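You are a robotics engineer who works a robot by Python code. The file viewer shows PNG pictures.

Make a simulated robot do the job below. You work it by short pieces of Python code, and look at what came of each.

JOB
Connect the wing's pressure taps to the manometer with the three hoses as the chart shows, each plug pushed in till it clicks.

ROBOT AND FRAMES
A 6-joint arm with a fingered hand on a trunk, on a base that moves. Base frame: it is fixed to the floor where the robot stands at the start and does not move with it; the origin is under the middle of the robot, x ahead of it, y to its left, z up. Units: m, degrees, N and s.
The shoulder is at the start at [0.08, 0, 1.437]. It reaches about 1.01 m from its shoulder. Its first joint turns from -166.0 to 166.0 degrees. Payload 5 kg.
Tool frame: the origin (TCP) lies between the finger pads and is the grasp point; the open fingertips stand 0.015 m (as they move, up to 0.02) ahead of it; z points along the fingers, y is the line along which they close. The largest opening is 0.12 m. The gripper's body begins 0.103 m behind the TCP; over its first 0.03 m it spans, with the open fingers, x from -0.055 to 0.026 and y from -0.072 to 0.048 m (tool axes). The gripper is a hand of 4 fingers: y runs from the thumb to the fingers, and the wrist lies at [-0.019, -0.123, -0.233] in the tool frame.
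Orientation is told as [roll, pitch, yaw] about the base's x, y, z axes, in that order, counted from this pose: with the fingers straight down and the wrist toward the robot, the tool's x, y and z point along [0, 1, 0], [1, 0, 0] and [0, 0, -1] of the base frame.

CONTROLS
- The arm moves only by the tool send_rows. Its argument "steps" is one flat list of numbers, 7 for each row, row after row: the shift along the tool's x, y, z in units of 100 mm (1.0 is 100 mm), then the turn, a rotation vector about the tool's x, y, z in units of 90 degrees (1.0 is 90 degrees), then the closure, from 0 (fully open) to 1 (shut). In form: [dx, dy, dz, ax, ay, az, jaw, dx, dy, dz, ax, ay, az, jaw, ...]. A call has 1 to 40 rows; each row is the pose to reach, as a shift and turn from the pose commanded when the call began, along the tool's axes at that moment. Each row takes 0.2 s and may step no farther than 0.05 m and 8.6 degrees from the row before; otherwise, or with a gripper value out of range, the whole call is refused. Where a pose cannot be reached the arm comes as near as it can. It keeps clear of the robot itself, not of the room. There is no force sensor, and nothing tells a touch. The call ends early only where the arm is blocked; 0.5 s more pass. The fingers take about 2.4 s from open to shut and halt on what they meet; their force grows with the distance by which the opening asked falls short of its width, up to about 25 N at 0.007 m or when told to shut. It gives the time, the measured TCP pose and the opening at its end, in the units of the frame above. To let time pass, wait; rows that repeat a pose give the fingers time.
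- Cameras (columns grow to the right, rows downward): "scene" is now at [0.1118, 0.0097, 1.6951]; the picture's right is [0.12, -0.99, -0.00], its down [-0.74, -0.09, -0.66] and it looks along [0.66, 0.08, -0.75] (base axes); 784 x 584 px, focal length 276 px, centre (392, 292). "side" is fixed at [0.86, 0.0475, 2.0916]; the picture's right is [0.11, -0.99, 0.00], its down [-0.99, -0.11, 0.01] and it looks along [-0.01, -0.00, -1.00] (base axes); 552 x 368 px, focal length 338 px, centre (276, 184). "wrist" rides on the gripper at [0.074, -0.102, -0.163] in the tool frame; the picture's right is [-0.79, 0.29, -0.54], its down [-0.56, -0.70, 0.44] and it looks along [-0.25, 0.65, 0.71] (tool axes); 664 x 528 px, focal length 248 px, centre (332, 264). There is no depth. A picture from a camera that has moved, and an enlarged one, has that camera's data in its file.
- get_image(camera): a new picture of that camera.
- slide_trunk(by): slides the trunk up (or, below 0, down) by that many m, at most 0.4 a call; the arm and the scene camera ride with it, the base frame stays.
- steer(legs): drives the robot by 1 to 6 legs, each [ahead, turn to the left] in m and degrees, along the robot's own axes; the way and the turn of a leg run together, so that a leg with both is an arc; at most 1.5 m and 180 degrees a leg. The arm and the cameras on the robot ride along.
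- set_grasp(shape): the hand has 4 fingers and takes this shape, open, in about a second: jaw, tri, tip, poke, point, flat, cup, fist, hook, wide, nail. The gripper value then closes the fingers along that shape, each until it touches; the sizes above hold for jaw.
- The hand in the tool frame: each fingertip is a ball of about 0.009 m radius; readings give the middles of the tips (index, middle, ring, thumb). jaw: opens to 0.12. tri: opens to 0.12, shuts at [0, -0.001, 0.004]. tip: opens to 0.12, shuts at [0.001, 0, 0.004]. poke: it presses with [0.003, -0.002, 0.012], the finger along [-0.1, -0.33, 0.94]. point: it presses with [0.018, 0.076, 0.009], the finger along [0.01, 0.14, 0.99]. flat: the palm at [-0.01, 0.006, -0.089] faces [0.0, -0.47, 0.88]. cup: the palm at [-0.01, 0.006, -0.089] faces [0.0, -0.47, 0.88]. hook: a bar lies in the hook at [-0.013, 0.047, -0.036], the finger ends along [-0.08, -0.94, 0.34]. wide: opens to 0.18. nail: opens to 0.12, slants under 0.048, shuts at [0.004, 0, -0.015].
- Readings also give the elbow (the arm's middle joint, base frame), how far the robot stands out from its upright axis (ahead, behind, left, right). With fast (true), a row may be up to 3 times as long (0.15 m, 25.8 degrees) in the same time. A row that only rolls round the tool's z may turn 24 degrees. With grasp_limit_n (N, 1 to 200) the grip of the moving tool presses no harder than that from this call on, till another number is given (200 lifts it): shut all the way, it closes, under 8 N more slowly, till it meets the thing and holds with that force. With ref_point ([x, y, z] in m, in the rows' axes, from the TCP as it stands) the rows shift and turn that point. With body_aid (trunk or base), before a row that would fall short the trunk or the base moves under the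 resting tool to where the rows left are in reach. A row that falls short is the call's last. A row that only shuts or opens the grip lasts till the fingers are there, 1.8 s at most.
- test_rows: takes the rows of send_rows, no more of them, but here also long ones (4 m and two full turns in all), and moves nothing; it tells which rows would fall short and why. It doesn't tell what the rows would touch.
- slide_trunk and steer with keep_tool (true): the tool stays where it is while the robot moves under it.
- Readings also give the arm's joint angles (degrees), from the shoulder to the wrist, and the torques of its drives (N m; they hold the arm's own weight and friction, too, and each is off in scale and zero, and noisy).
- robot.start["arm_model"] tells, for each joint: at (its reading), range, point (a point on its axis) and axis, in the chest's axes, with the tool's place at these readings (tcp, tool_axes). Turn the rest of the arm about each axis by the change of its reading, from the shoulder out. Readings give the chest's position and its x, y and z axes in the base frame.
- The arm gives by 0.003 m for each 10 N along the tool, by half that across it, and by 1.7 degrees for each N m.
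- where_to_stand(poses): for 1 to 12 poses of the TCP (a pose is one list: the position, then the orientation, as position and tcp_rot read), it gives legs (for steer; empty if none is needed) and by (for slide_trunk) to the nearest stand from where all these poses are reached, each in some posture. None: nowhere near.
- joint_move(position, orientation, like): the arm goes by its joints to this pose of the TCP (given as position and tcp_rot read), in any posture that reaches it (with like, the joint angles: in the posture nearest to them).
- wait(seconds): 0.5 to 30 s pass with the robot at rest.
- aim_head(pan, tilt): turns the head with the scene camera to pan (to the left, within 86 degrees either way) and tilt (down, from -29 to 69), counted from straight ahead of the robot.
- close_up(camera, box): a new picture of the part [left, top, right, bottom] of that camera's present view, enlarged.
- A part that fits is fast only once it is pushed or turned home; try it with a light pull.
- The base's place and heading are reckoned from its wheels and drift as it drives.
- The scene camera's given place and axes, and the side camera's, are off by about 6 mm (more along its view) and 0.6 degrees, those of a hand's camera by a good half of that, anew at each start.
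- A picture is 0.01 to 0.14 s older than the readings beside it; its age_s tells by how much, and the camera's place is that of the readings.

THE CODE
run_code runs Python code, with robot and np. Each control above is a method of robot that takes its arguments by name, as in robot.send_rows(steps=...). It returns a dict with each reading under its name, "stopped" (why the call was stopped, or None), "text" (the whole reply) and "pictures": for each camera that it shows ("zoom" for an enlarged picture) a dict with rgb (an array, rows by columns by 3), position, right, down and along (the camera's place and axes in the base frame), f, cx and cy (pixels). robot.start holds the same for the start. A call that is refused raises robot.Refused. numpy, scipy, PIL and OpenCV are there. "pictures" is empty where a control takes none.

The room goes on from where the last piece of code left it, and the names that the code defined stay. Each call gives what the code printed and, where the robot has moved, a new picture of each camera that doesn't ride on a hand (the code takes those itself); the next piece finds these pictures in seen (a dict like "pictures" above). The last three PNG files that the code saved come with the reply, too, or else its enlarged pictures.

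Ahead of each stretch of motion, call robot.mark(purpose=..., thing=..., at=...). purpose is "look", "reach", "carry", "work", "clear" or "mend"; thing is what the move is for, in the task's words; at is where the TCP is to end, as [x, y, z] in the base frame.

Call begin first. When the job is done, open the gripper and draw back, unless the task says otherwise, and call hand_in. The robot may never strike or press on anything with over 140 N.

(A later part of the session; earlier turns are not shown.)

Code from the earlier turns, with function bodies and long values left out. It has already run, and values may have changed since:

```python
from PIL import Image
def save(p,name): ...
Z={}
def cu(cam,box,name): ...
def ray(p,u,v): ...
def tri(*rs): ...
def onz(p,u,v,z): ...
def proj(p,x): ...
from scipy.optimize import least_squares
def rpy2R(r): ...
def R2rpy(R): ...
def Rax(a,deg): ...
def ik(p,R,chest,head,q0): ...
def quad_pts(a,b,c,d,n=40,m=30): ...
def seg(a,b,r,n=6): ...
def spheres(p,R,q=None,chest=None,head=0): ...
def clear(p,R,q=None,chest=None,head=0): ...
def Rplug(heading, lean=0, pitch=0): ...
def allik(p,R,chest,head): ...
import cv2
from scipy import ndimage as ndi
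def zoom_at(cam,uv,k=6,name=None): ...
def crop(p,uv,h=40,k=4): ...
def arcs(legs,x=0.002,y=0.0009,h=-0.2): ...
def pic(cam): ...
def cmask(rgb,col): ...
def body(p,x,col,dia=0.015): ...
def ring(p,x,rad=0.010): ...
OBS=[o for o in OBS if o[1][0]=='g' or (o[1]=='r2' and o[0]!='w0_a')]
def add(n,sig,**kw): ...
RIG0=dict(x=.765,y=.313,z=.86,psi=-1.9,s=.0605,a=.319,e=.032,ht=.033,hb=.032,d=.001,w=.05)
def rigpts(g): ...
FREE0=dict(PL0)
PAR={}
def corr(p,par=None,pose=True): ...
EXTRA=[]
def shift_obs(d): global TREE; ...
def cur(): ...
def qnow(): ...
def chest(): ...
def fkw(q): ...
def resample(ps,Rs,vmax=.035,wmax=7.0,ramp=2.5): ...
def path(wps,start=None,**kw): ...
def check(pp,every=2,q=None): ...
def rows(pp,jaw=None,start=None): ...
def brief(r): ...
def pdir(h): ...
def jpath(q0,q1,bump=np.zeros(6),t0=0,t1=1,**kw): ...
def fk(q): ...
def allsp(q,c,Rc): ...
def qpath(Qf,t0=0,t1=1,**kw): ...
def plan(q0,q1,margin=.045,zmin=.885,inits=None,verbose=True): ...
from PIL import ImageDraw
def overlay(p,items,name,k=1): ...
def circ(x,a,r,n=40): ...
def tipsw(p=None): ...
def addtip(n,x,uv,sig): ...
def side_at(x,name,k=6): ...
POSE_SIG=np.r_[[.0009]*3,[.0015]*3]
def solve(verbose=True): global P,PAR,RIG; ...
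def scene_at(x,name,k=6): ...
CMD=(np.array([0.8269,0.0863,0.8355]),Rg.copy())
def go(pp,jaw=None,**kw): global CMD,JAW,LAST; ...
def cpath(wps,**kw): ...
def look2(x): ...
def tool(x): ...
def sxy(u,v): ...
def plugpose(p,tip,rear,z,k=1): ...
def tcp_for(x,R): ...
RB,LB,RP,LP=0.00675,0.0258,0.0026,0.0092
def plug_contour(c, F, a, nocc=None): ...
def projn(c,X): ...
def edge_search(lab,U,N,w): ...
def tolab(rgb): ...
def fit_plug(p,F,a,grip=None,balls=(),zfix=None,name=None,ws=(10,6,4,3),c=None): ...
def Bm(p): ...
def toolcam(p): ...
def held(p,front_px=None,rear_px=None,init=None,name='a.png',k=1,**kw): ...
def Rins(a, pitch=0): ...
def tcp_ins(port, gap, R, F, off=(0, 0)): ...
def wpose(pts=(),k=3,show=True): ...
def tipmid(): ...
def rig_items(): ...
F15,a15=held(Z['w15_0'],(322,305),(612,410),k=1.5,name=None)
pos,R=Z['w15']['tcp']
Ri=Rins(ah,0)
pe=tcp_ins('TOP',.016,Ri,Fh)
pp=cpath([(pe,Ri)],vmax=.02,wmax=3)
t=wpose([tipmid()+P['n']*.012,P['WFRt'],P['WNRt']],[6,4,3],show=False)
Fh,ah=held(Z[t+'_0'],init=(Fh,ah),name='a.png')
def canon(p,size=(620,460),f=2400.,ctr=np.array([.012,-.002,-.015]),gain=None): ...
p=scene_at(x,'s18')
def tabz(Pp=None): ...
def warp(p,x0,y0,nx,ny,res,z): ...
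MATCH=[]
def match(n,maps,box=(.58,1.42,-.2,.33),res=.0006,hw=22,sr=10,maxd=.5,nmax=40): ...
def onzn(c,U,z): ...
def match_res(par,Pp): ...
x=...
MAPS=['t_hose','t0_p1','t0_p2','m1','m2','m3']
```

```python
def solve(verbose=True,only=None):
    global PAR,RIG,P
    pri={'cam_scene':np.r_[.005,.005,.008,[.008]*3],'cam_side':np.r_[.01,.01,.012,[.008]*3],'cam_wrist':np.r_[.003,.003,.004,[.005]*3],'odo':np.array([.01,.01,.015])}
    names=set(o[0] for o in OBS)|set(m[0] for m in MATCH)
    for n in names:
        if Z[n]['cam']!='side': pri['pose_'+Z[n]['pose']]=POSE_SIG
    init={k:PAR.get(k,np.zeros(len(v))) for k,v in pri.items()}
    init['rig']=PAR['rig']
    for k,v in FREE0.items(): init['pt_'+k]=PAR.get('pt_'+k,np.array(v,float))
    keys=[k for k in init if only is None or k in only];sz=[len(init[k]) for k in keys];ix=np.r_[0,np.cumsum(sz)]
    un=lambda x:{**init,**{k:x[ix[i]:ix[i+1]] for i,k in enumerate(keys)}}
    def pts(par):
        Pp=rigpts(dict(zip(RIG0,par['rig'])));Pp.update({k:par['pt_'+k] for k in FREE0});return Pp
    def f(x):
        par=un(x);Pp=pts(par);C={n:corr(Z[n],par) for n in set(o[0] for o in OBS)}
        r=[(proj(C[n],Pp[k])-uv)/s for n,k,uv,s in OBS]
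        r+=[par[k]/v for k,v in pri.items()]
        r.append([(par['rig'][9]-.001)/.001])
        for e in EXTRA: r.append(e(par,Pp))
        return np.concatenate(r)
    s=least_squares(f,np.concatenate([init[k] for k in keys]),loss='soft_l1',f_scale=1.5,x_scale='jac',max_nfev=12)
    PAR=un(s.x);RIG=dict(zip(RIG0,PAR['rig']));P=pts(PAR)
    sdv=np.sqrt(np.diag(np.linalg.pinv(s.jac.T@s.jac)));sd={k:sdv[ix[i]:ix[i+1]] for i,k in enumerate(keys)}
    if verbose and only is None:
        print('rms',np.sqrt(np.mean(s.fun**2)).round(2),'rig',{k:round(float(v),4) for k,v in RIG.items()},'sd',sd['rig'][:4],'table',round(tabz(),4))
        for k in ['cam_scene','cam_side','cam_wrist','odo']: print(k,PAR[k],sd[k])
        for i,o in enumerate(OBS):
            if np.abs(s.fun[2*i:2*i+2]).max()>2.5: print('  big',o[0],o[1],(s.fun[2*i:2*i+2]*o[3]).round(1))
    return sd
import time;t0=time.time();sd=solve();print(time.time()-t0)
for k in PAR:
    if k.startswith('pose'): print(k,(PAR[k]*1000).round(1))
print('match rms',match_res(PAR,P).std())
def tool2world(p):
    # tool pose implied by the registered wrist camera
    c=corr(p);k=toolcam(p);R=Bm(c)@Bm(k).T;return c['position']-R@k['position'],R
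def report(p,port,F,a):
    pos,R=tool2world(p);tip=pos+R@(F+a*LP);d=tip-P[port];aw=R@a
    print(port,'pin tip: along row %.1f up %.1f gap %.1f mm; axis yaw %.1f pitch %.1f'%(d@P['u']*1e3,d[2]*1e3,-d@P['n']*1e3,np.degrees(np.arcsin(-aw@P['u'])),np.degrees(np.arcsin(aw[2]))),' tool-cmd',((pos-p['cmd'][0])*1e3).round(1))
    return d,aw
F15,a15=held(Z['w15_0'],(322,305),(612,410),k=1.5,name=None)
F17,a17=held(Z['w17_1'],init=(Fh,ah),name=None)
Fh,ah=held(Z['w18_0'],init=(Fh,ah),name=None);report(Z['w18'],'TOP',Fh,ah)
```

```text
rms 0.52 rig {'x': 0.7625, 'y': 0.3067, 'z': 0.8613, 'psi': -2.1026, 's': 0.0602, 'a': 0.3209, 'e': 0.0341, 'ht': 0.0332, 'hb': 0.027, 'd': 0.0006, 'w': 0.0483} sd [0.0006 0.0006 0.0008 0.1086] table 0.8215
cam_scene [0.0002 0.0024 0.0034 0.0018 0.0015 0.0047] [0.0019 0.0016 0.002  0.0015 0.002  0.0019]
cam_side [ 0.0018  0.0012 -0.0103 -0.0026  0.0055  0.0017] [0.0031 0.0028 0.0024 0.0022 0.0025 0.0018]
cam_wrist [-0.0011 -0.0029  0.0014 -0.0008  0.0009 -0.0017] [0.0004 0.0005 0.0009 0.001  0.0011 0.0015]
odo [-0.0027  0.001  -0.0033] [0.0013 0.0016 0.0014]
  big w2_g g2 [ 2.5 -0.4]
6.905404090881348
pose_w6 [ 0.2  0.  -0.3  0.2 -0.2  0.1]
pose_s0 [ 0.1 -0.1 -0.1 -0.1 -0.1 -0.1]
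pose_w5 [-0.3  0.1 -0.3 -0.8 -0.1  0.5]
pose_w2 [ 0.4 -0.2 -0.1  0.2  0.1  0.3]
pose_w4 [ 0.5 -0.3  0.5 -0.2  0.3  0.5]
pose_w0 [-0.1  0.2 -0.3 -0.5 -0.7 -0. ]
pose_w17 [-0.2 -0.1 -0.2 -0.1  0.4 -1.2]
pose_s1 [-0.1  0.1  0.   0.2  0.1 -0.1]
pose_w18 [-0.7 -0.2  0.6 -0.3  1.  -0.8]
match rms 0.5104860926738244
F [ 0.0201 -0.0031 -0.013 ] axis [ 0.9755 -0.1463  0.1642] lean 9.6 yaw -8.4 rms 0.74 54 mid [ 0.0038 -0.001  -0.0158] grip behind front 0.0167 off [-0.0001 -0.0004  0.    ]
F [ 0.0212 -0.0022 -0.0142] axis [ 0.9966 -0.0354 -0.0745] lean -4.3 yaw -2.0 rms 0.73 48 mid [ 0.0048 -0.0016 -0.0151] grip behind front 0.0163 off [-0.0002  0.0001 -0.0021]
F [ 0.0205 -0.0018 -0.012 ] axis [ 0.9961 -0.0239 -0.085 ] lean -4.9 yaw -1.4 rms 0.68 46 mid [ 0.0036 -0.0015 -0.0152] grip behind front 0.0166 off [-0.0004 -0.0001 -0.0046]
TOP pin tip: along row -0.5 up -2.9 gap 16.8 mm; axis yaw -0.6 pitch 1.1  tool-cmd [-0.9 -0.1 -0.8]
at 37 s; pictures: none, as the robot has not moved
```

```python
p0,Rr=CMD;n_=P['n'];u_=P['u'];zz=np.array([0,0,1.])
cor=u_*.0004+zz*.0028
robot.mark(purpose='work',thing='green hose plug into TOP',at=[float(x) for x in p0+cor+n_*.027])
go([(p0+cor+n_*d,Rr) for d in [.006,.013,.0175,.0208]],jaw=1,grasp_limit_n=10)
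def snap(port,hp=True):
    t=wpose([tipmid()+P['n']*.010,P[port]+P['u']*.15-P['n']*.05],[6,3],show=False)
    match(t,MAPS);match(t+'_1',MAPS);solve(only=['pose_'+t]);return t
t=snap('TOP')
Image.fromarray(np.hstack([canon(Z['w18_0']),canon(Z[t+'_0'])])).save('a.png')
report(Z[t],'TOP',Fh,ah)
```

```text
t 38.6 stopped None pos [0.8231, 0.2758, 0.8499] rot [-4.1, 0.0, -4.1] gap 0.0054 tips [0.0051, 0.011, -0.0134] [0.0024, -0.0159, -0.0153] 
 q [-16.4, 0.0, 0.0, 95.5, -20.4, -64.0, 28.1] tq [0.44, 15.22, -0.95, 7.71, 0.08, 2.19, 0.64] chest [0.2667, 0.1356, 1.4974]
 meas-cmd mm [-0.3 -2.2 -1.3] deg [ 0.05  0.07 -0.02]
w19
w19 59 ncc 0.86 mean [-0.61  0.85] sd [0.3  0.27]
w19_1 15 ncc 0.97 mean [-1.05  0.57] sd [0.04 0.04]
TOP pin tip: along row 0.2 up -0.2 gap -1.8 mm; axis yaw -0.6 pitch 0.7  tool-cmd [-0.7 -2.4 -0.7]
at 39 s; pictures: scene, side, a.png
```

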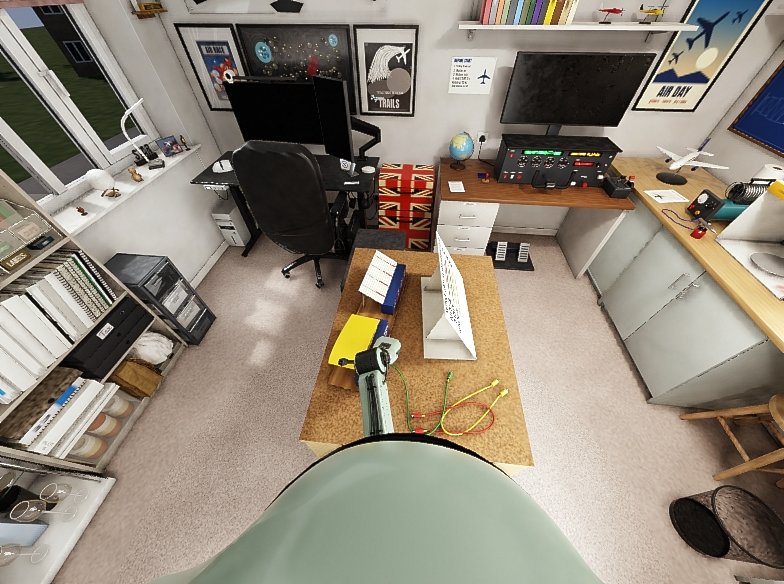

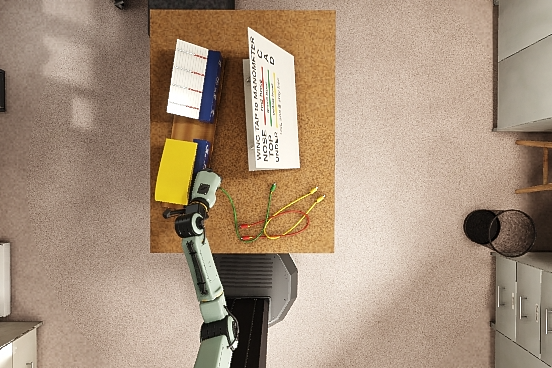

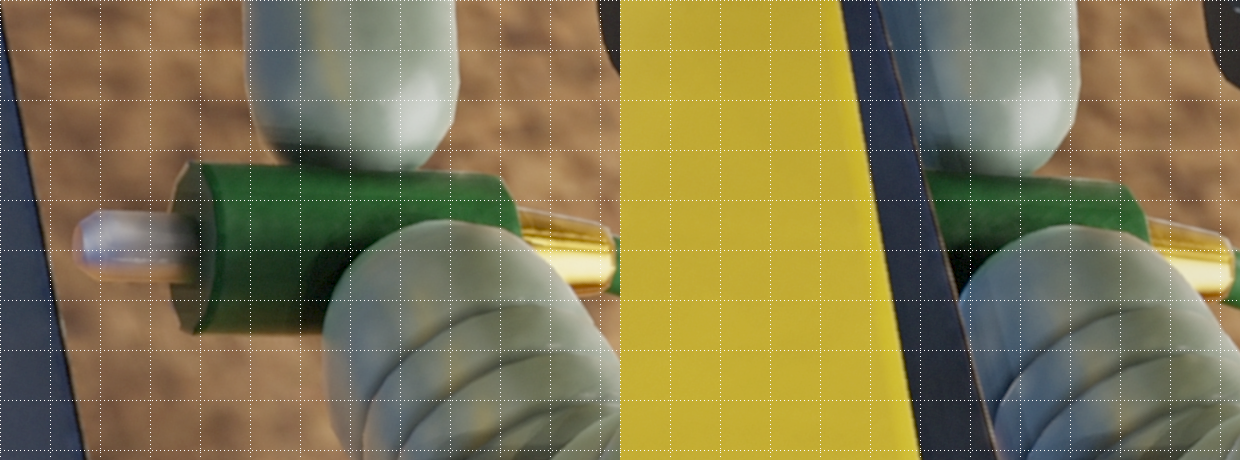

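```python
p0,Rr=CMD
go([(p0+n_*d,Rr) for d in [.002,.004]],jaw=1)
tp=t;t=snap('TOP')
Image.fromarray(np.hstack([canon(Z[tp+'_0']),canon(Z[t+'_0'])])).save('a.png')
report(Z[t],'TOP',Fh,ah)
```

```text
t 39.5 stopped None pos [0.8231, 0.2811, 0.8497] rot [-4.1, 0.0, -4.1] gap 0.0055 tips [0.0051, 0.011, -0.0134] [0.0024, -0.0159, -0.0153] 
 q [-16.9, 0.2, 0.0, 95.3, -20.7, -64.3, 28.8] tq [-1.79, 16.51, -1.12, 7.44, 0.6, 2.56, 0.81] chest [0.2664, 0.1357, 1.498]
 meas-cmd mm [-0.5 -0.9 -1.5] deg [ 0.05  0.07 -0.02]
w20
w20 54 ncc 0.86 mean [ 0.53 -1.21] sd [0.25 0.69]
w20_1 13 ncc 0.95 mean [0.81 0.  ] sd [0.04 0.04]
TOP pin tip: along row 0.3 up 0.3 gap -6.5 mm; axis yaw -0.6 pitch 0.7  tool-cmd [-0.6 -1.6 -0.2]
at 40 s; pictures: scene, side, a.png
```

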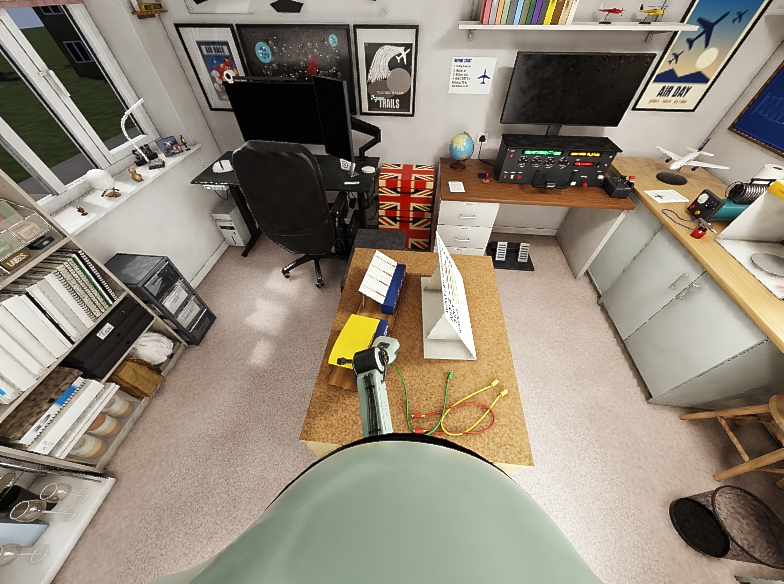

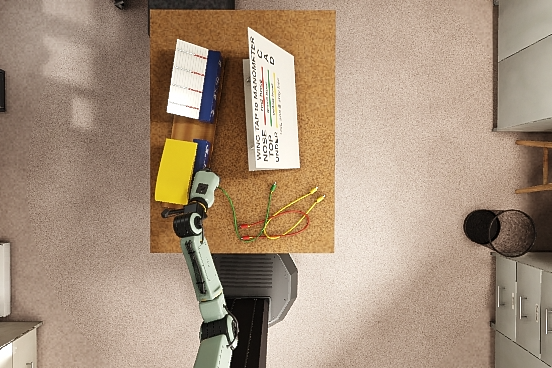

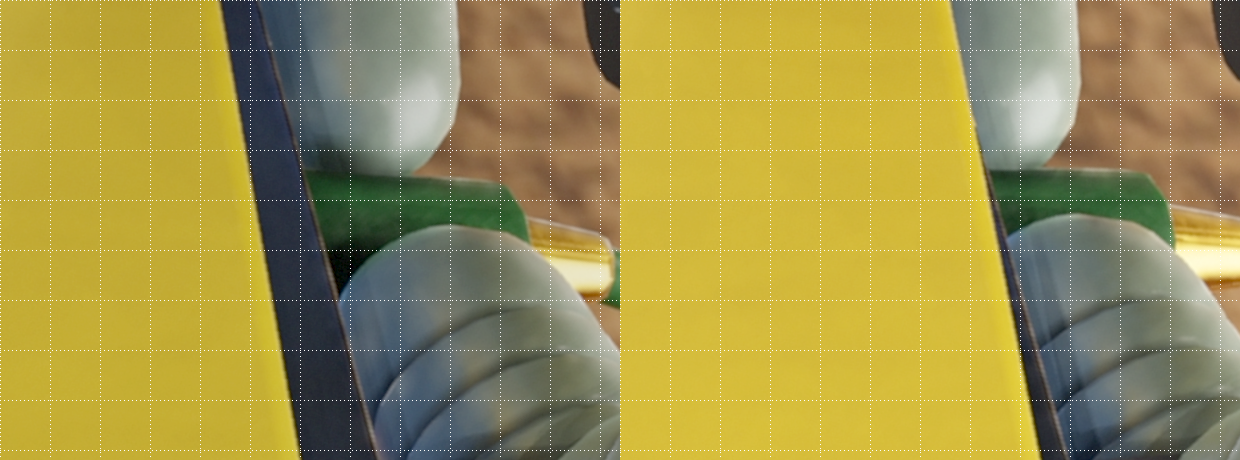

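```python
p0,Rr=CMD
go([(p0+n_*d,Rr) for d in [.001,.003,.005,.0068]],jaw=1,grasp_limit_n=18)
tp=t;t=snap('TOP')
Image.fromarray(np.hstack([canon(Z[tp+'_0']),canon(Z[t+'_0'])])).save('a.png')
report(Z[t],'TOP',Fh,ah)
save(Z[t],'b.png')
p=scene_at(P['TOP'],'s21');save(p,'c.png')
```

```text
t 41.0 stopped None pos [0.8228, 0.2856, 0.8519] rot [-4.2, 0.1, -4.2] gap 0.0033 tips [0.005, 0.011, -0.013] [0.0015, -0.0148, -0.0156] 
 q [-17.7, 0.5, 0.0, 95.1, -21.2, -64.7, 29.6] tq [-5.76, 17.28, -0.92, 7.47, 2.15, 3.05, 1.02] chest [0.2671, 0.1328, 1.4978]
 meas-cmd mm [-1.  -3.2  0.7] deg [-0.04  0.18 -0.12]
w21
w21 46 ncc 0.87 mean [ 0.  -0.7] sd [0.21 0.14]
w21_1 11 ncc 0.95 mean [-0.22 -0.99] sd [0.04 0.05]
TOP pin tip: along row 0.6 up 1.1 gap -9.8 mm; axis yaw -0.8 pitch 0.7  tool-cmd [-0.5 -5.2  0.6]
at 41 s; pictures: scene, side, a.png, b.png, c.png
```

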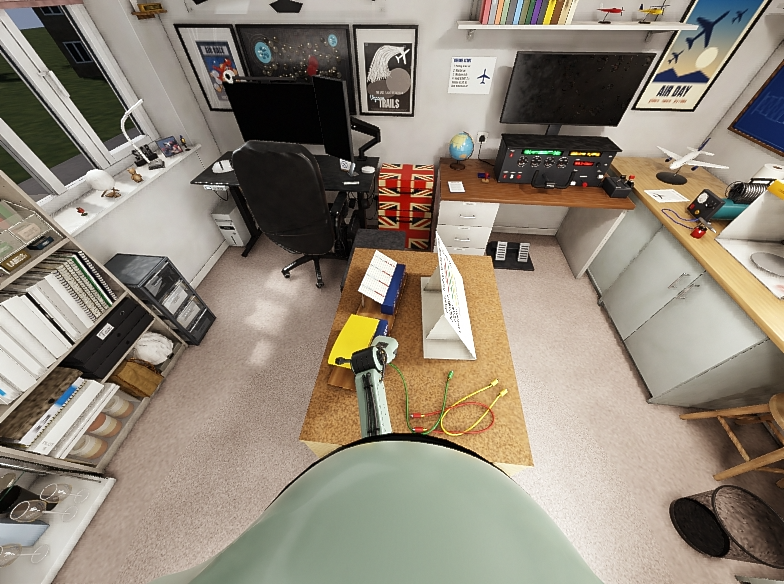

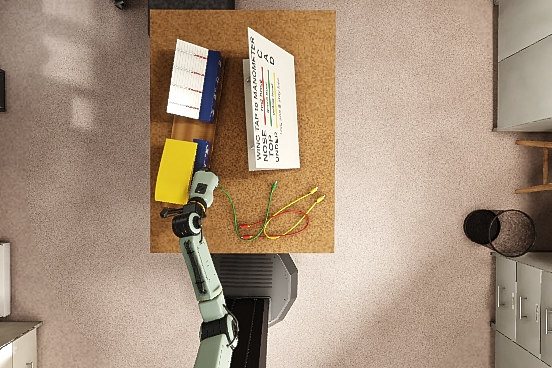

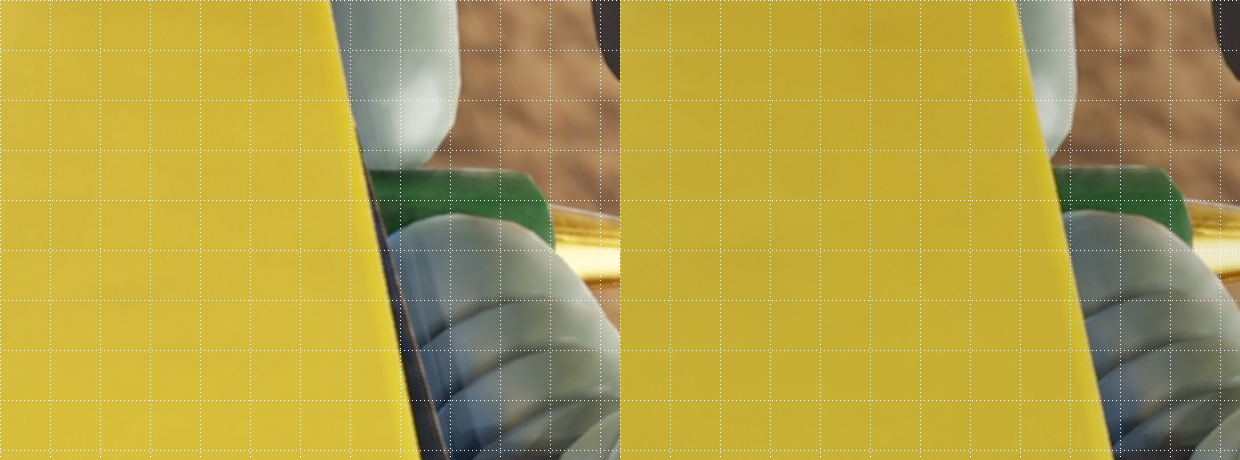

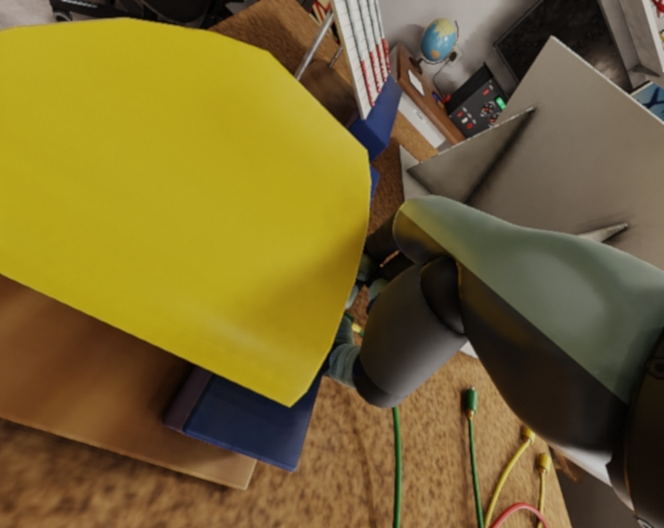

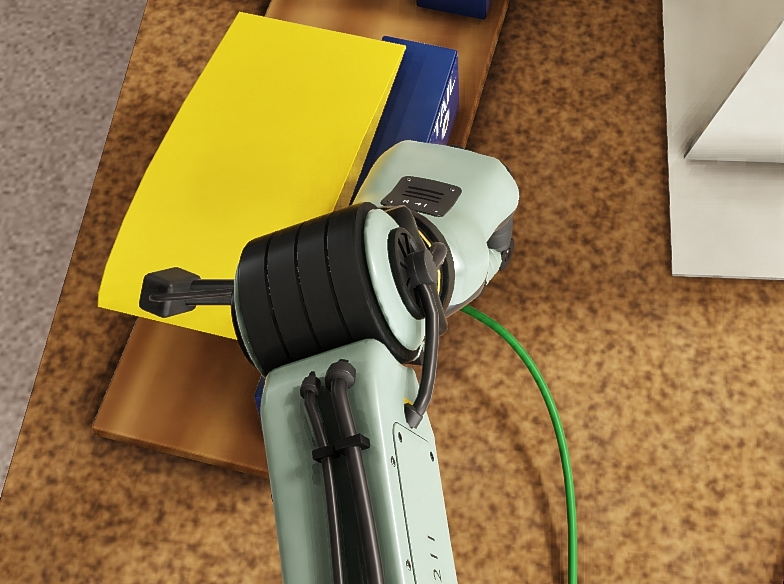

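```python
def rigmove():
    p=zoom_at('side',(205,85),5);a=Z['t0_p2']['rgb'].astype('f4').mean(2);b=p['rgb'].astype('f4').mean(2)
    uv=proj(corr(Z['t0_p2']),P['MNRt']+P['n']*.07+P['u']*.12).astype(int);sl=(slice(max(0,uv[1]-130),uv[1]+130),slice(max(0,uv[0]-80),uv[0]+80))
    print('rig shift px (0.72 mm each)',cv2.phaseCorrelate(a[sl].copy(),b[sl].copy()))
rigmove()
def plug_overlay(p,port,depths,name,ctr=None):
    c=corr(p);k=2;im=Image.fromarray((255*(p['rgb']/255.)**.65).astype('u1')).resize((p['rgb'].shape[1]*k,p['rgb'].shape[0]*k),Image.BICUBIC);d=ImageDraw.Draw(im)
    for dep,col in zip(depths,['magenta','cyan','red']):
        F=P[port]-P['n']*(LP-dep);X,U,N,K=plug_contour(c,F,P['n'])
        for u,n_ in zip(U*k,N): d.line([u[0]-3*n_[1],u[1]+3*n_[0],u[0]+3*n_[1],u[1]-3*n_[0]],fill=col)
        d.line([tuple(x) for x in projn(c,circ(F-P['n']*LB,P['n'],RB-.0002))*k],fill=col)
    m=proj(c,P[port]-P['n']*.02)*k;im.crop((int(m[0]-400),int(m[1]-300),int(m[0]+400),int(m[1]+300))).save(name)
def snapz(t,port,dep=(LP,.005),name='a.png'):
    p=dict(Z[t+'_0']);plug_overlay(p,port,dep,name)
snapz('w21','TOP');snapz('w20','TOP',name='b.png');snapz('w19','TOP',(.001,.005),name='c.png')
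```

```text
rig shift px (0.72 mm each) ((-0.057835498616896075, -0.008808657311249135), 0.9655870382432584)
at 41 s; pictures: a.png, b.png, c.png
```

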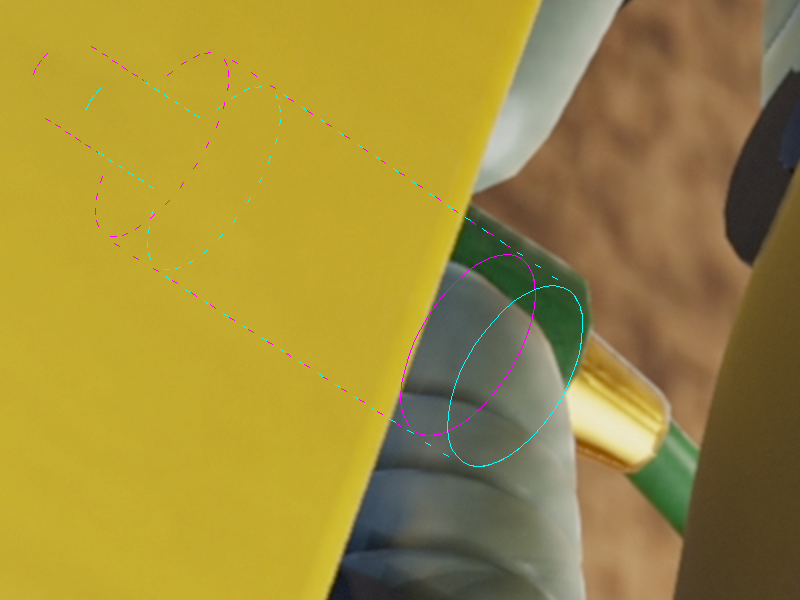

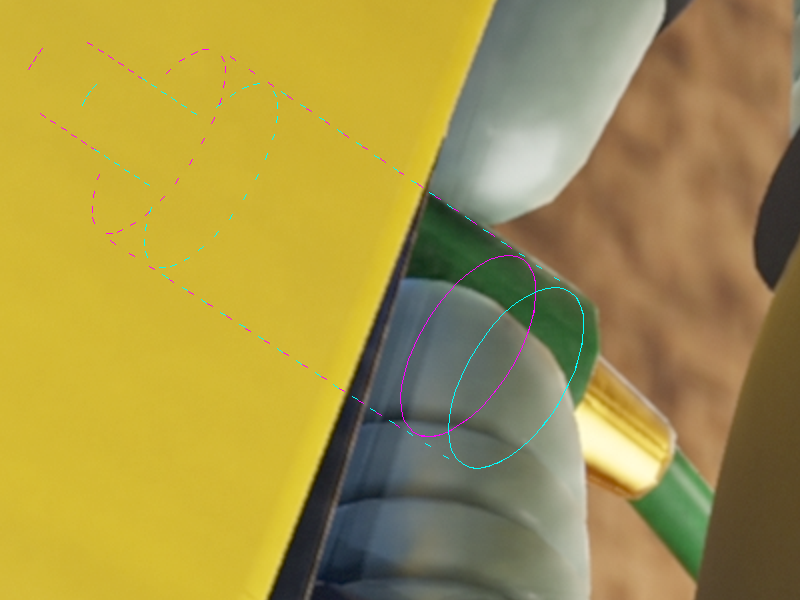

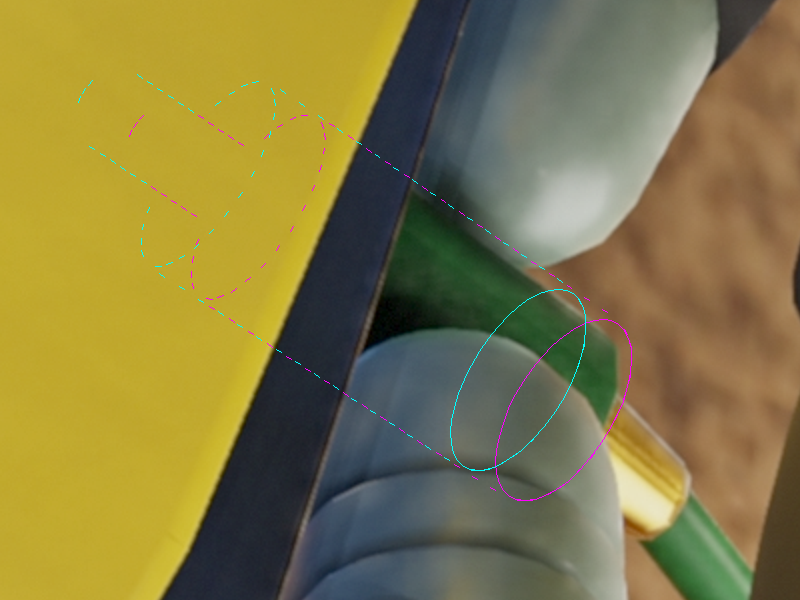

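```python
p0,Rr=CMD
go([(p0+n_*d-zz*.0004,Rr) for d in [.002,.0045]],jaw=1,grasp_limit_n=25)
tp=t;t=snap('TOP')
Image.fromarray(np.hstack([canon(Z[tp+'_0']),canon(Z[t+'_0'])])).save('a.png')
report(Z[t],'TOP',Fh,ah);rigmove()
snapz(t,'TOP',name='b.png')
```

```text
t 41.9 stopped None pos [0.8234, 0.2904, 0.8518] rot [-3.7, 0.0, -4.2] gap 0.0032 tips [0.005, 0.011, -0.013] [0.0015, -0.0148, -0.0156] 
 q [-18.0, 0.7, 0.0, 94.8, -21.2, -64.4, 30.1] tq [-6.35, 17.3, -0.89, 8.19, 2.21, 3.37, 0.81] chest [0.2663, 0.1331, 1.4985]
 meas-cmd mm [-0.6 -2.9  1. ] deg [ 0.45  0.04 -0.12]
w22
w22 45 ncc 0.89 mean [-0.2  -1.51] sd [0.32 0.25]
w22_1 8 ncc 0.91 mean [-0.75 -1.49] sd [0.11 0.14]
TOP pin tip: along row 0.4 up 0.8 gap -14.1 mm; axis yaw -0.8 pitch 1.1  tool-cmd [-0.7 -5.3  0.5]
rig shift px (0.72 mm each) ((-0.05140113093915488, -0.023545339815001398), 0.9655817745791542)
at 42 s; pictures: scene, side, a.png, b.png
```

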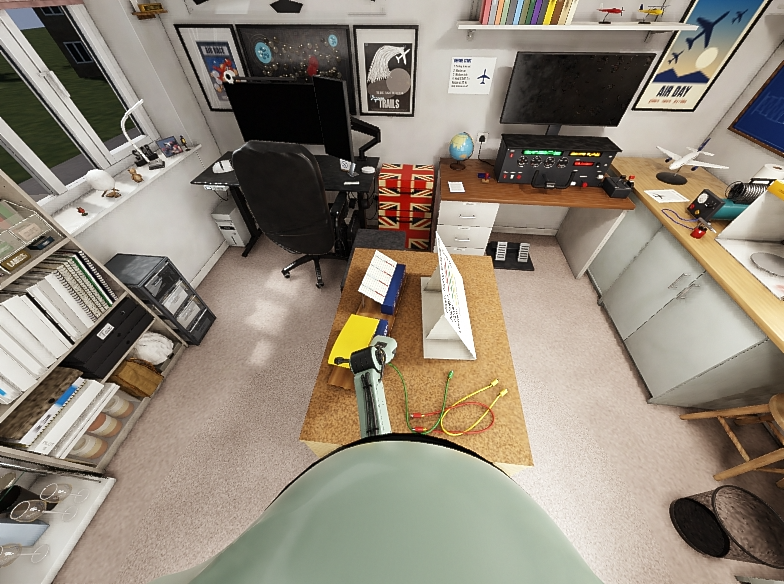

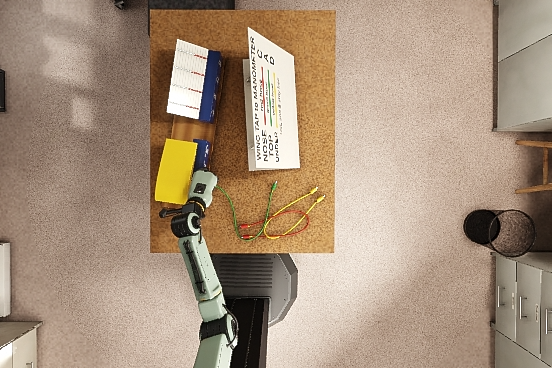

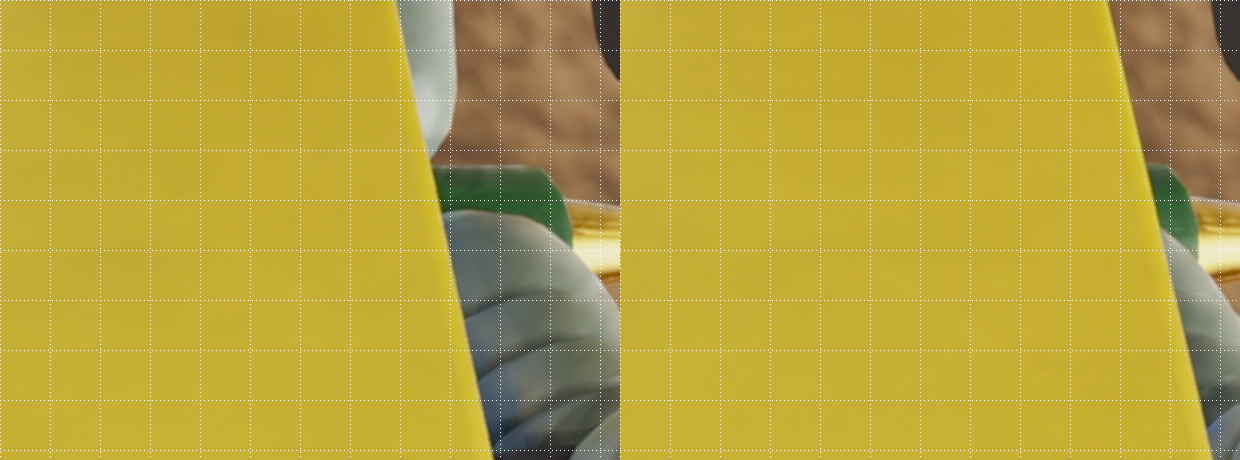

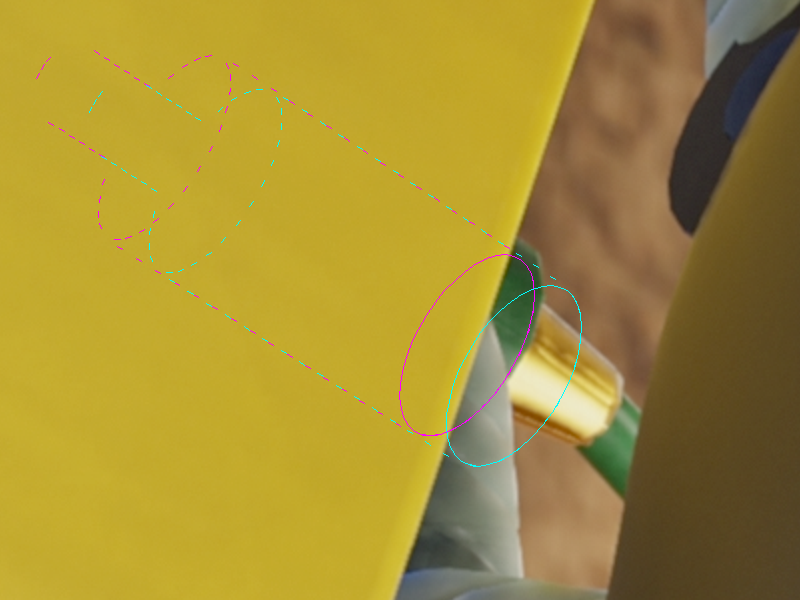

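```python
p0,Rr=CMD
robot.mark(purpose='work',thing='green hose plug in TOP, light pull',at=[float(x) for x in p0-n_*.008])
go([(p0-n_*d,Rr) for d in [.004,.0082]],jaw=1,grasp_limit_n=12)
tp=t;t=snap('TOP')
report(Z[t],'TOP',Fh,ah)
snapz(t,'TOP',name='b.png')
```

```text
t 42.7 stopped None pos [0.8227, 0.2857, 0.8517] rot [-3.8, 0.1, -3.9] gap 0.0042 tips [0.0056, 0.0102, -0.0141] [0.0037, -0.0162, -0.0162] 
 q [-17.3, 0.4, 0.0, 95.3, -20.5, -64.2, 29.0] tq [2.6, 15.73, -0.88, 7.4, -1.15, 1.73, 0.52] chest [0.2654, 0.1366, 1.4969]
 meas-cmd mm [-1.   0.6  0.9] deg [0.36 0.15 0.18]
w23
w23 48 ncc 0.88 mean [-0.05  0.21] sd [0.17 0.13]
w23_1 9 ncc 0.94 mean [-0.07 -0.01] sd [0.04 0.06]
TOP pin tip: along row -0.1 up 1.0 gap -11.8 mm; axis yaw -0.4 pitch 1.1  tool-cmd [-0.7  0.6  0.8]
at 43 s; pictures: scene, side, b.png
```

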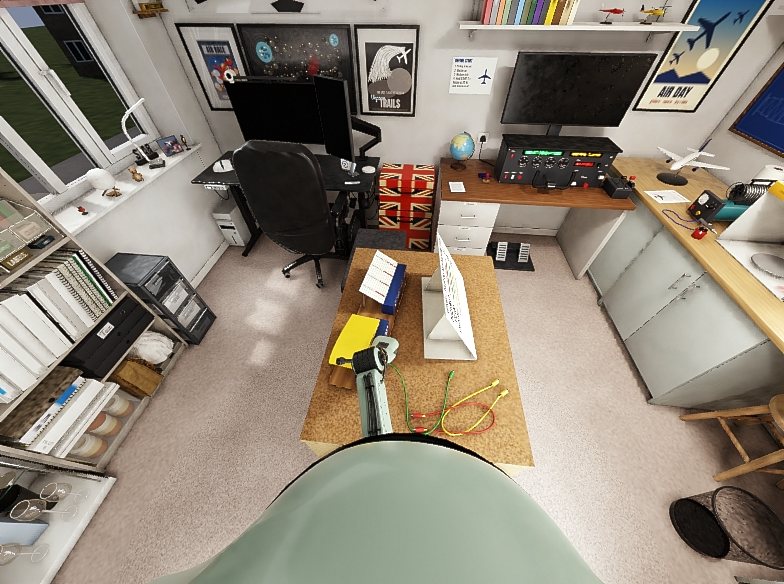

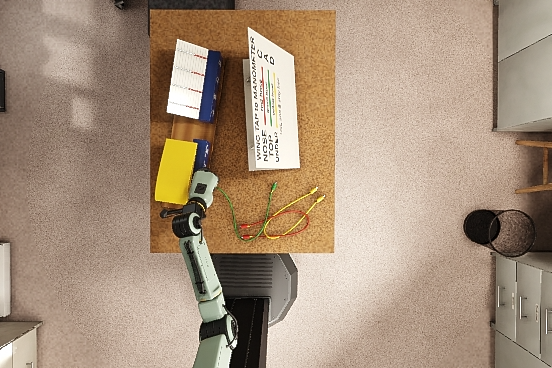

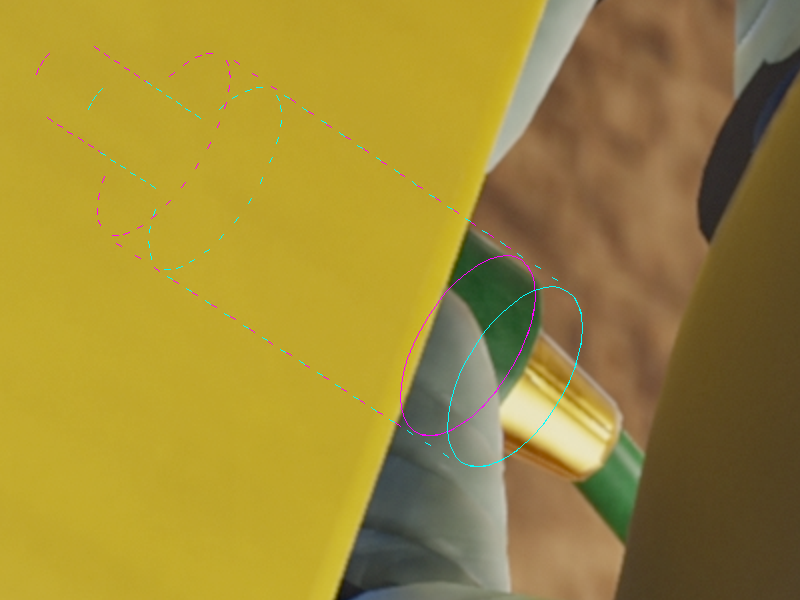

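```python
def find_plug(x,hd,col,tag,k=6):
    p=side_at(np.array([x[0],x[1],tabz()+RB]),tag,k);c=corr(p);zc=tabz()+RB
    b=body(c,[x[0],x[1],zc],col,0.0135) if col!='y' else None
    ctr=onz(c,*b,zc) if b is not None else np.array([x[0],x[1],zc])
    F,a,rms,n=fit_plug(p,ctr+pdir(hd)*LB/2,pdir(hd),zfix=zc,ws=(5,3,2,2))
    h=np.degrees(np.arctan2(a[1],a[0]));print(tag,'front',F,'heading',round(h,1),'rms',round(rms,2))
    X,U,N,K=plug_contour(c,F,a);kk=4;im=Image.fromarray(p['rgb']).resize((552*kk,368*kk),Image.BICUBIC);d=ImageDraw.Draw(im)
    for u in U*kk: d.ellipse([u[0]-1,u[1]-1,u[0]+1,u[1]+1],fill='magenta')
    m=U.mean(0)*kk;im.crop((int(m[0]-400),int(m[1]-300),int(m[0]+400),int(m[1]+300))).save(tag+'.png')
    return F,h
sv=dict(seen['side'],cam='side');x=onz(corr(sv),274.5,186,.828);print(x)
Fg,hg=find_plug(x,-20,'g','g2now')
for lean in [5,10,15,20]:
    R=Rplug(hg,lean);g=Fg-.016*pdir(hg)+[0,0,.002];print(lean,clear(tcp_for(g,R),R)['chart'],clear(tcp_for(g+[0,0,.03],R),R)['chart'])
save(zoom_at('side',(262,205),3.5),'b.png')
```

```text
[0.8418 0.0418 0.828 ]
g2now front [0.8511 0.0394 0.8283] heading -17.9 rms 0.2
5 (0.031, 'wrist') (0.022, 'wrist')
10 (0.046, 'hand44') (0.031, 'hand44')
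15 (0.05, 'hand44') (0.035, 'hand44')
20 (0.055, 'hand44') (0.04, 'hand44')
at 43 s; pictures: g2now.png, b.png
```

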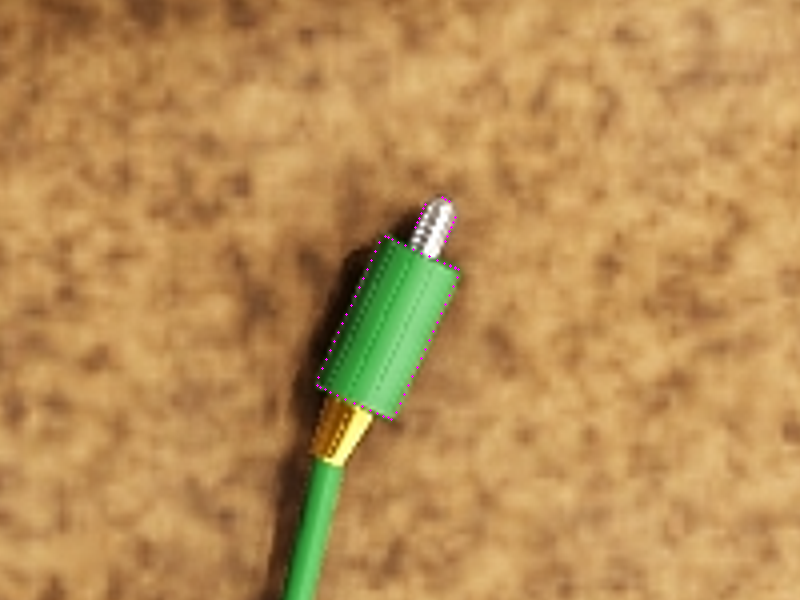

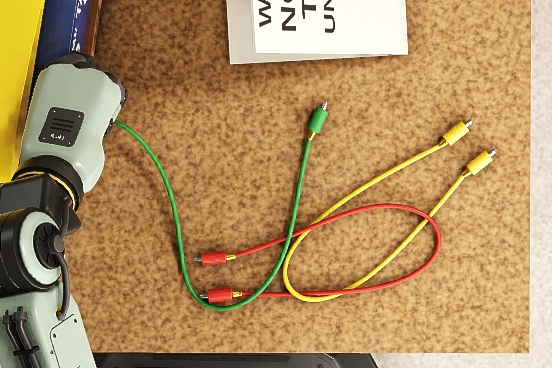

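```python
p0,Rr=CMD
Rg=Rplug(hg,10);g=np.array([*(Fg-.018*pdir(hg))[:2],0.828]);pg=tcp_for(g,Rg)
ppA=[(p0+n_*.001,Rr)]
pp=path([(p0+zz*.025-n_*.012,Rr),([.80,.17,.885],Rplug(40,8)),(pg+zz*.035-pdir(hg)*.012,Rg),(pg+zz*.012,Rg)],start=ppA[0],vmax=.03,wmax=7.5)+[(pg+zz*.004,Rg),(pg,Rg)]
check(pp);print(pg)
```

```text
0 [0.824 0.284 0.856] [-4. -0. -4.] [-17.   0.  96. -21. -65.  29.]  w:0.019(hand7) b:0.004(hand4)
2 [0.822 0.264 0.878] [-3. -1. -9.] [-15.  -1. 101. -21. -69.  31.]  w:0.039(hand6) b:0.023(hand1)
4 [0.814 0.234 0.882] [  1.  -1. -23.] [-14.  -2. 103. -25. -72.  45.]  w:0.061(hand6) b:0.044(hand3)
6 [0.804 0.2   0.884] [  5.  -1. -37.] [-12.  -4. 105. -29. -75.  57.]  b:0.069(hand3)
8 [0.8   0.167 0.885] [  8.  -0. -51.] [ -9.  -4. 105. -31. -79.  69.] 
10 [0.802 0.132 0.882] [  9.  -0. -66.] [ -7.  -2. 102. -35. -84.  80.] 
12 [0.807 0.096 0.874] [  9.  -0. -80.] [ -4.   1.  97. -37. -89.  90.]  c:0.079(hand31)
14 [0.813 0.065 0.861] [ 10.  -0. -95.] [ -1.   6.  89. -38. -93. 101.]  c:0.06(hand44)
16 [0.823 0.048 0.844] [  10.    0. -108.] [  0.  12.  79. -38. -96. 114.]  c:0.035(hand44)
18 [0.833 0.045 0.824] [  10.    0. -108.] [  1.  14.  73. -38. -93. 116.]  c:0.039(wrist)
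20 [0.833 0.045 0.812] [  10.    0. -108.] [  1.  14.  70. -38. -91. 117.]  c:0.042(wrist)
[0.8329 0.0453 0.8115]
at 43 s; pictures: none, as the robot has not moved
```

```python
robot.mark(purpose='clear',thing='green hose plug in TOP',at=[float(x) for x in p0+zz*.025-n_*.012])
go([(p0,Rr)],jaw=.77)
robot.mark(purpose='reach',thing='second green hose plug',at=[float(x) for x in pg])
go(pp,jaw=.77)
t=look2(tipmid());save(side_at(P['TOP']-n_*.03,'chk'),'c.png')
```

```text
t 44.4 stopped None pos [0.8235, 0.2846, 0.8514] rot [-4.0, 0.0, -3.9] gap 0.0284 tips [0.0042, 0.0226, -0.0156] [0.0032, -0.0235, -0.0159] 
 q [-17.3, 0.5, 0.0, 95.1, -20.7, -64.3, 28.9] tq [1.53, 14.24, -0.46, 7.92, -0.52, 1.65, 0.52] chest [0.2661, 0.1355, 1.4971]
 meas-cmd mm [-0.2 -0.5  0.6] deg [0.15 0.06 0.18]
t 48.8 stopped None pos [0.8337, 0.0448, 0.8135] rot [9.9, 0.1, -107.9] gap 0.0284 tips [0.0042, 0.0226, -0.0156] [0.003, -0.0241, -0.0169] 
 q [0.7, 14.0, 0.0, 70.3, -37.4, -91.3, 117.3] tq [2.29, 15.15, -0.44, 3.15, -0.73, -0.29, 0.47] chest [0.2656, 0.1358, 1.4973]
 meas-cmd mm [ 0.8 -0.5  2. ] deg [0.13 0.06 0.02]
w24
[[0.8281 0.0228 0.8296]
 [0.8411 0.0677 0.8307]]
at 49 s; pictures: scene, side, a.png, b.png, c.png
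```

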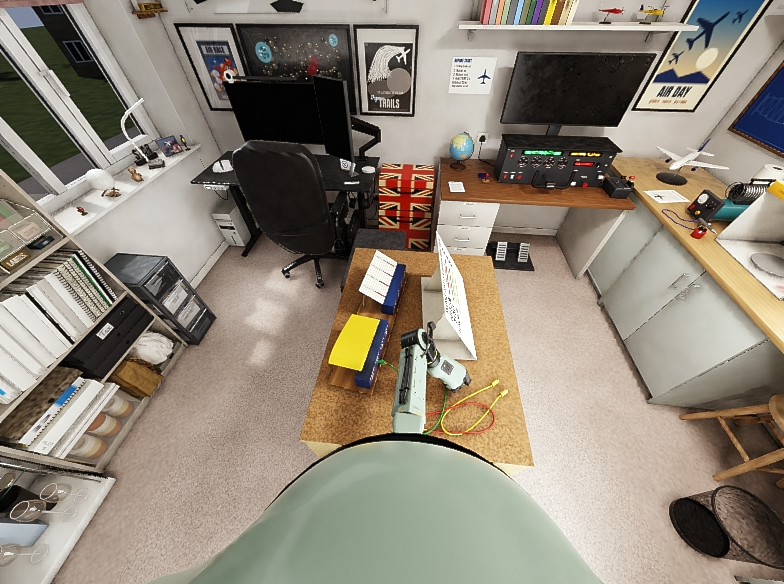

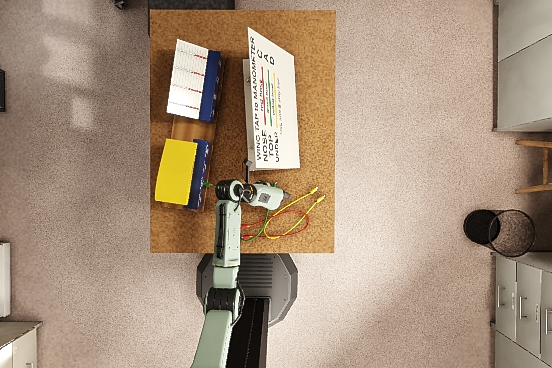

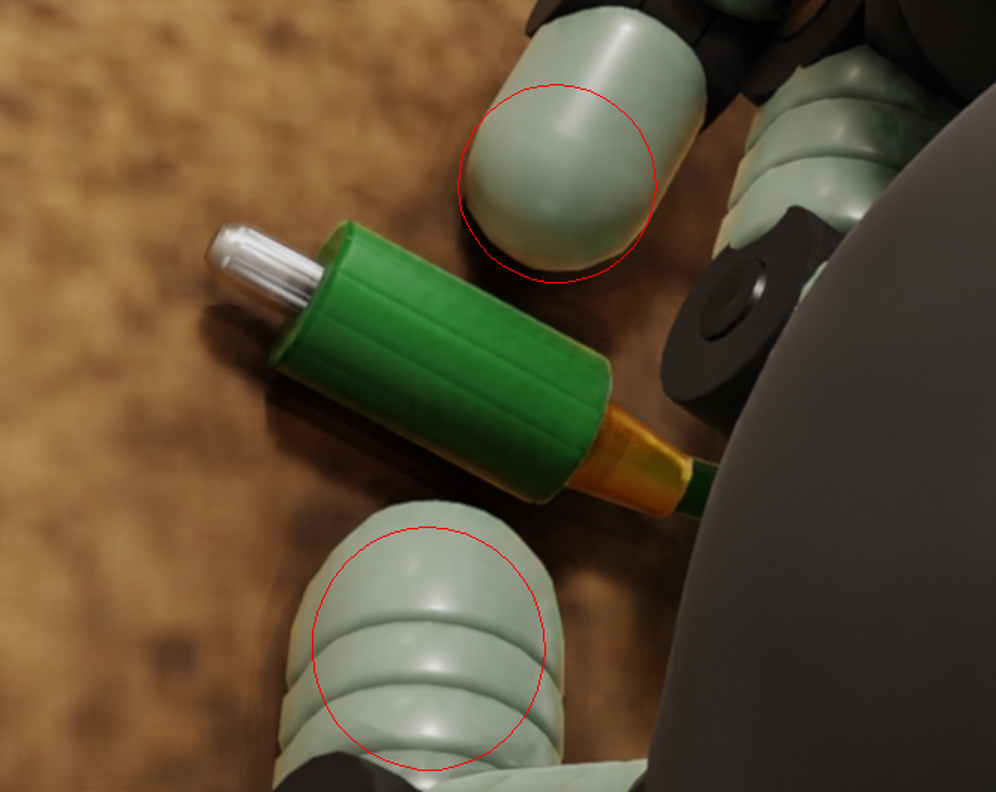

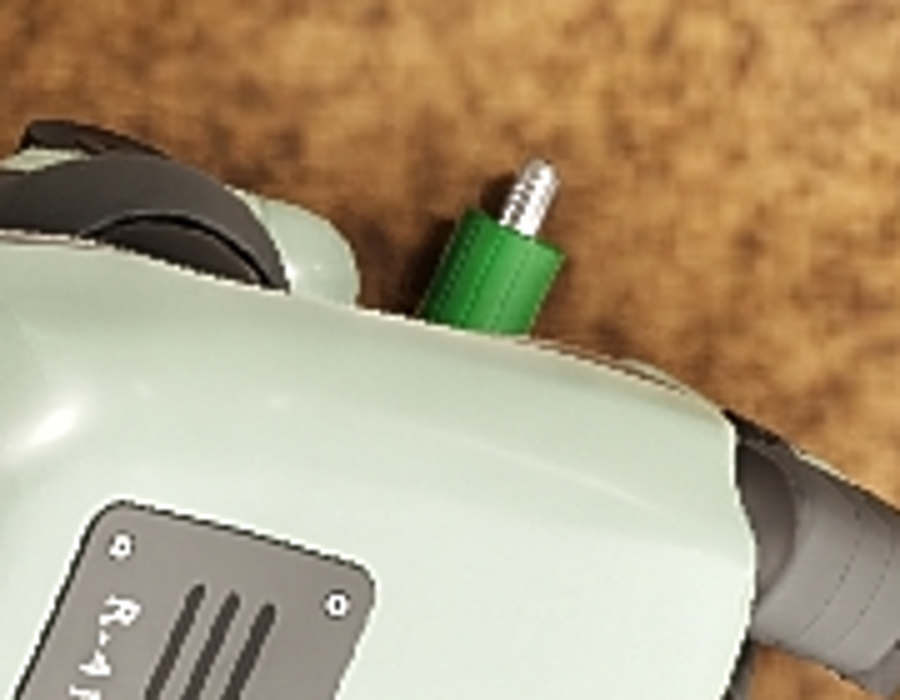

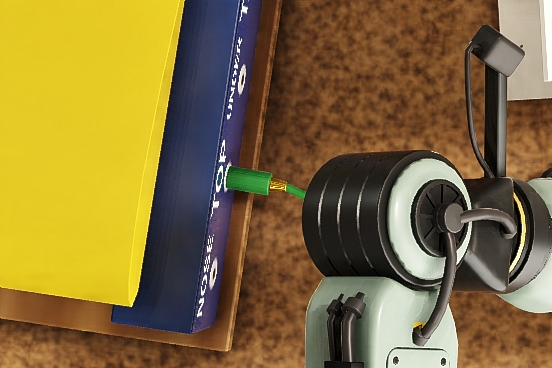

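```python
p0,Rr=CMD
robot.mark(purpose='reach',thing='second green hose plug',at=[float(x) for x in p0])
go([(p0+zz*.0005,Rr)]*2,jaw=1,grasp_limit_n=6)
t=wpose([tipmid()],6,show=False)
Fh,ah=held(Z[t+'_0'],init=(np.array([.0215,-.001,-.013]),np.array([.98,0,.17])),ws=(20,12,6,4,3))
p0,Rr=CMD
aexp=np.array([.998,-.05,0.02]);Fexp=np.array([.022,-.002,-.0145])
Ri=Rins(aexp,10);pe=tcp_ins('A',.018,Ri,Fexp)
up=[(p0+zz*z,Rr) for z in (.004,.012)]
pp=up+path([(p0+zz*.035-pdir(hg)*.02,Rplug(hg+8,10)),([.83,.135,.875],Rplug(40,8,0)),([.92,.225,.872],Rplug(78,3,8)),(pe-u_*.05-n_*.008+zz*.008,Ri),(pe,Ri)],start=up[-1],vmax=.03,wmax=7.5);check(pp)
```

```text
t 49.7 stopped None pos [0.8348, 0.044, 0.8137] rot [9.9, 0.1, -108.0] gap 0.016 tips [0.0039, 0.0145, -0.0148] [0.0033, -0.0189, -0.0169] 
 q [0.7, 13.9, 0.0, 70.4, -37.5, -91.4, 117.3] tq [0.96, 17.06, -0.45, 4.64, -0.4, -0.18, 0.38] chest [0.2661, 0.1352, 1.4977]
 meas-cmd mm [ 1.9 -1.3  1.7] deg [ 0.13  0.06 -0.08]
w25
F [ 0.0219 -0.0005 -0.0117] axis [0.9764 0.0364 0.213 ] lean 12.3 yaw 2.1 rms 0.66 57 mid [ 0.0036 -0.0012 -0.0158] grip behind front 0.0188 off [ 0.     -0.     -0.0001]
0 [0.833 0.045 0.816] [  10.    0. -108.] [  1.  14.  71. -38. -92. 117.]  c:0.04(wrist)
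2 [0.829 0.046 0.828] [  10.    0. -107.] [  1.  12.  75. -38. -93. 115.]  c:0.042(hand44)
4 [0.814 0.055 0.851] [ 10.  -0. -96.] [ -0.   6.  87. -38. -92. 103.]  c:0.055(hand44)
6 [0.816 0.074 0.862] [  9.  -0. -82.] [ -1.   3.  93. -37. -86.  91.]  c:0.07(hand31)
8 [0.821 0.1   0.871] [  9.  -0. -67.] [ -2.   0.  98. -34. -81.  79.]  c:0.061(hand21)
10 [0.828 0.129 0.875] [  8.  -0. -53.] [ -3.  -1. 100. -30. -75.  66.]  c:0.062(hand21)
12 [0.844 0.162 0.875] [  7.  -3. -39.] [ -5.  -1.  99. -27. -68.  55.]  c:0.07(hand32)
14 [0.879 0.201 0.874] [  5.  -6. -25.] [ -7.   2.  94. -24. -60.  44.]  c:0.061(hand18) b:0.072(hand3)
16 [0.924 0.226 0.872] [  3.  -8. -12.] [ -6.   7.  87. -18. -52.  29.]  c:0.063(hand27) w:0.076(hand6) b:0.056(hand6)
18 [0.98  0.234 0.864] [ 2. -9. -8.] [ -5.  15.  75. -16. -46.  26.]  c:0.059(hand28) w:0.069(hand6) b:0.046(hand6)
20 [1.036 0.24  0.855] [  2. -10.  -5.] [ -4.  24.  59. -15. -38.  23.]  c:0.042(wrist) w:0.065(hand7) b:0.037(hand6)
22 [1.079 0.245 0.848] [  2. -10.  -5.] [ -4.  34.  41. -18. -30.  27.]  c:0.042(wrist) w:0.062(hand44) m:0.073(hand6) b:0.036(hand6)
23 [1.085 0.246 0.847] [  2. -10.  -5.] [ -4.  36.  37. -19. -28.  28.]  c:0.042(wrist) w:0.061(hand44) m:0.071(hand6) b:0.032(hand6)
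at 50 s; pictures: scene, side, a.png
```

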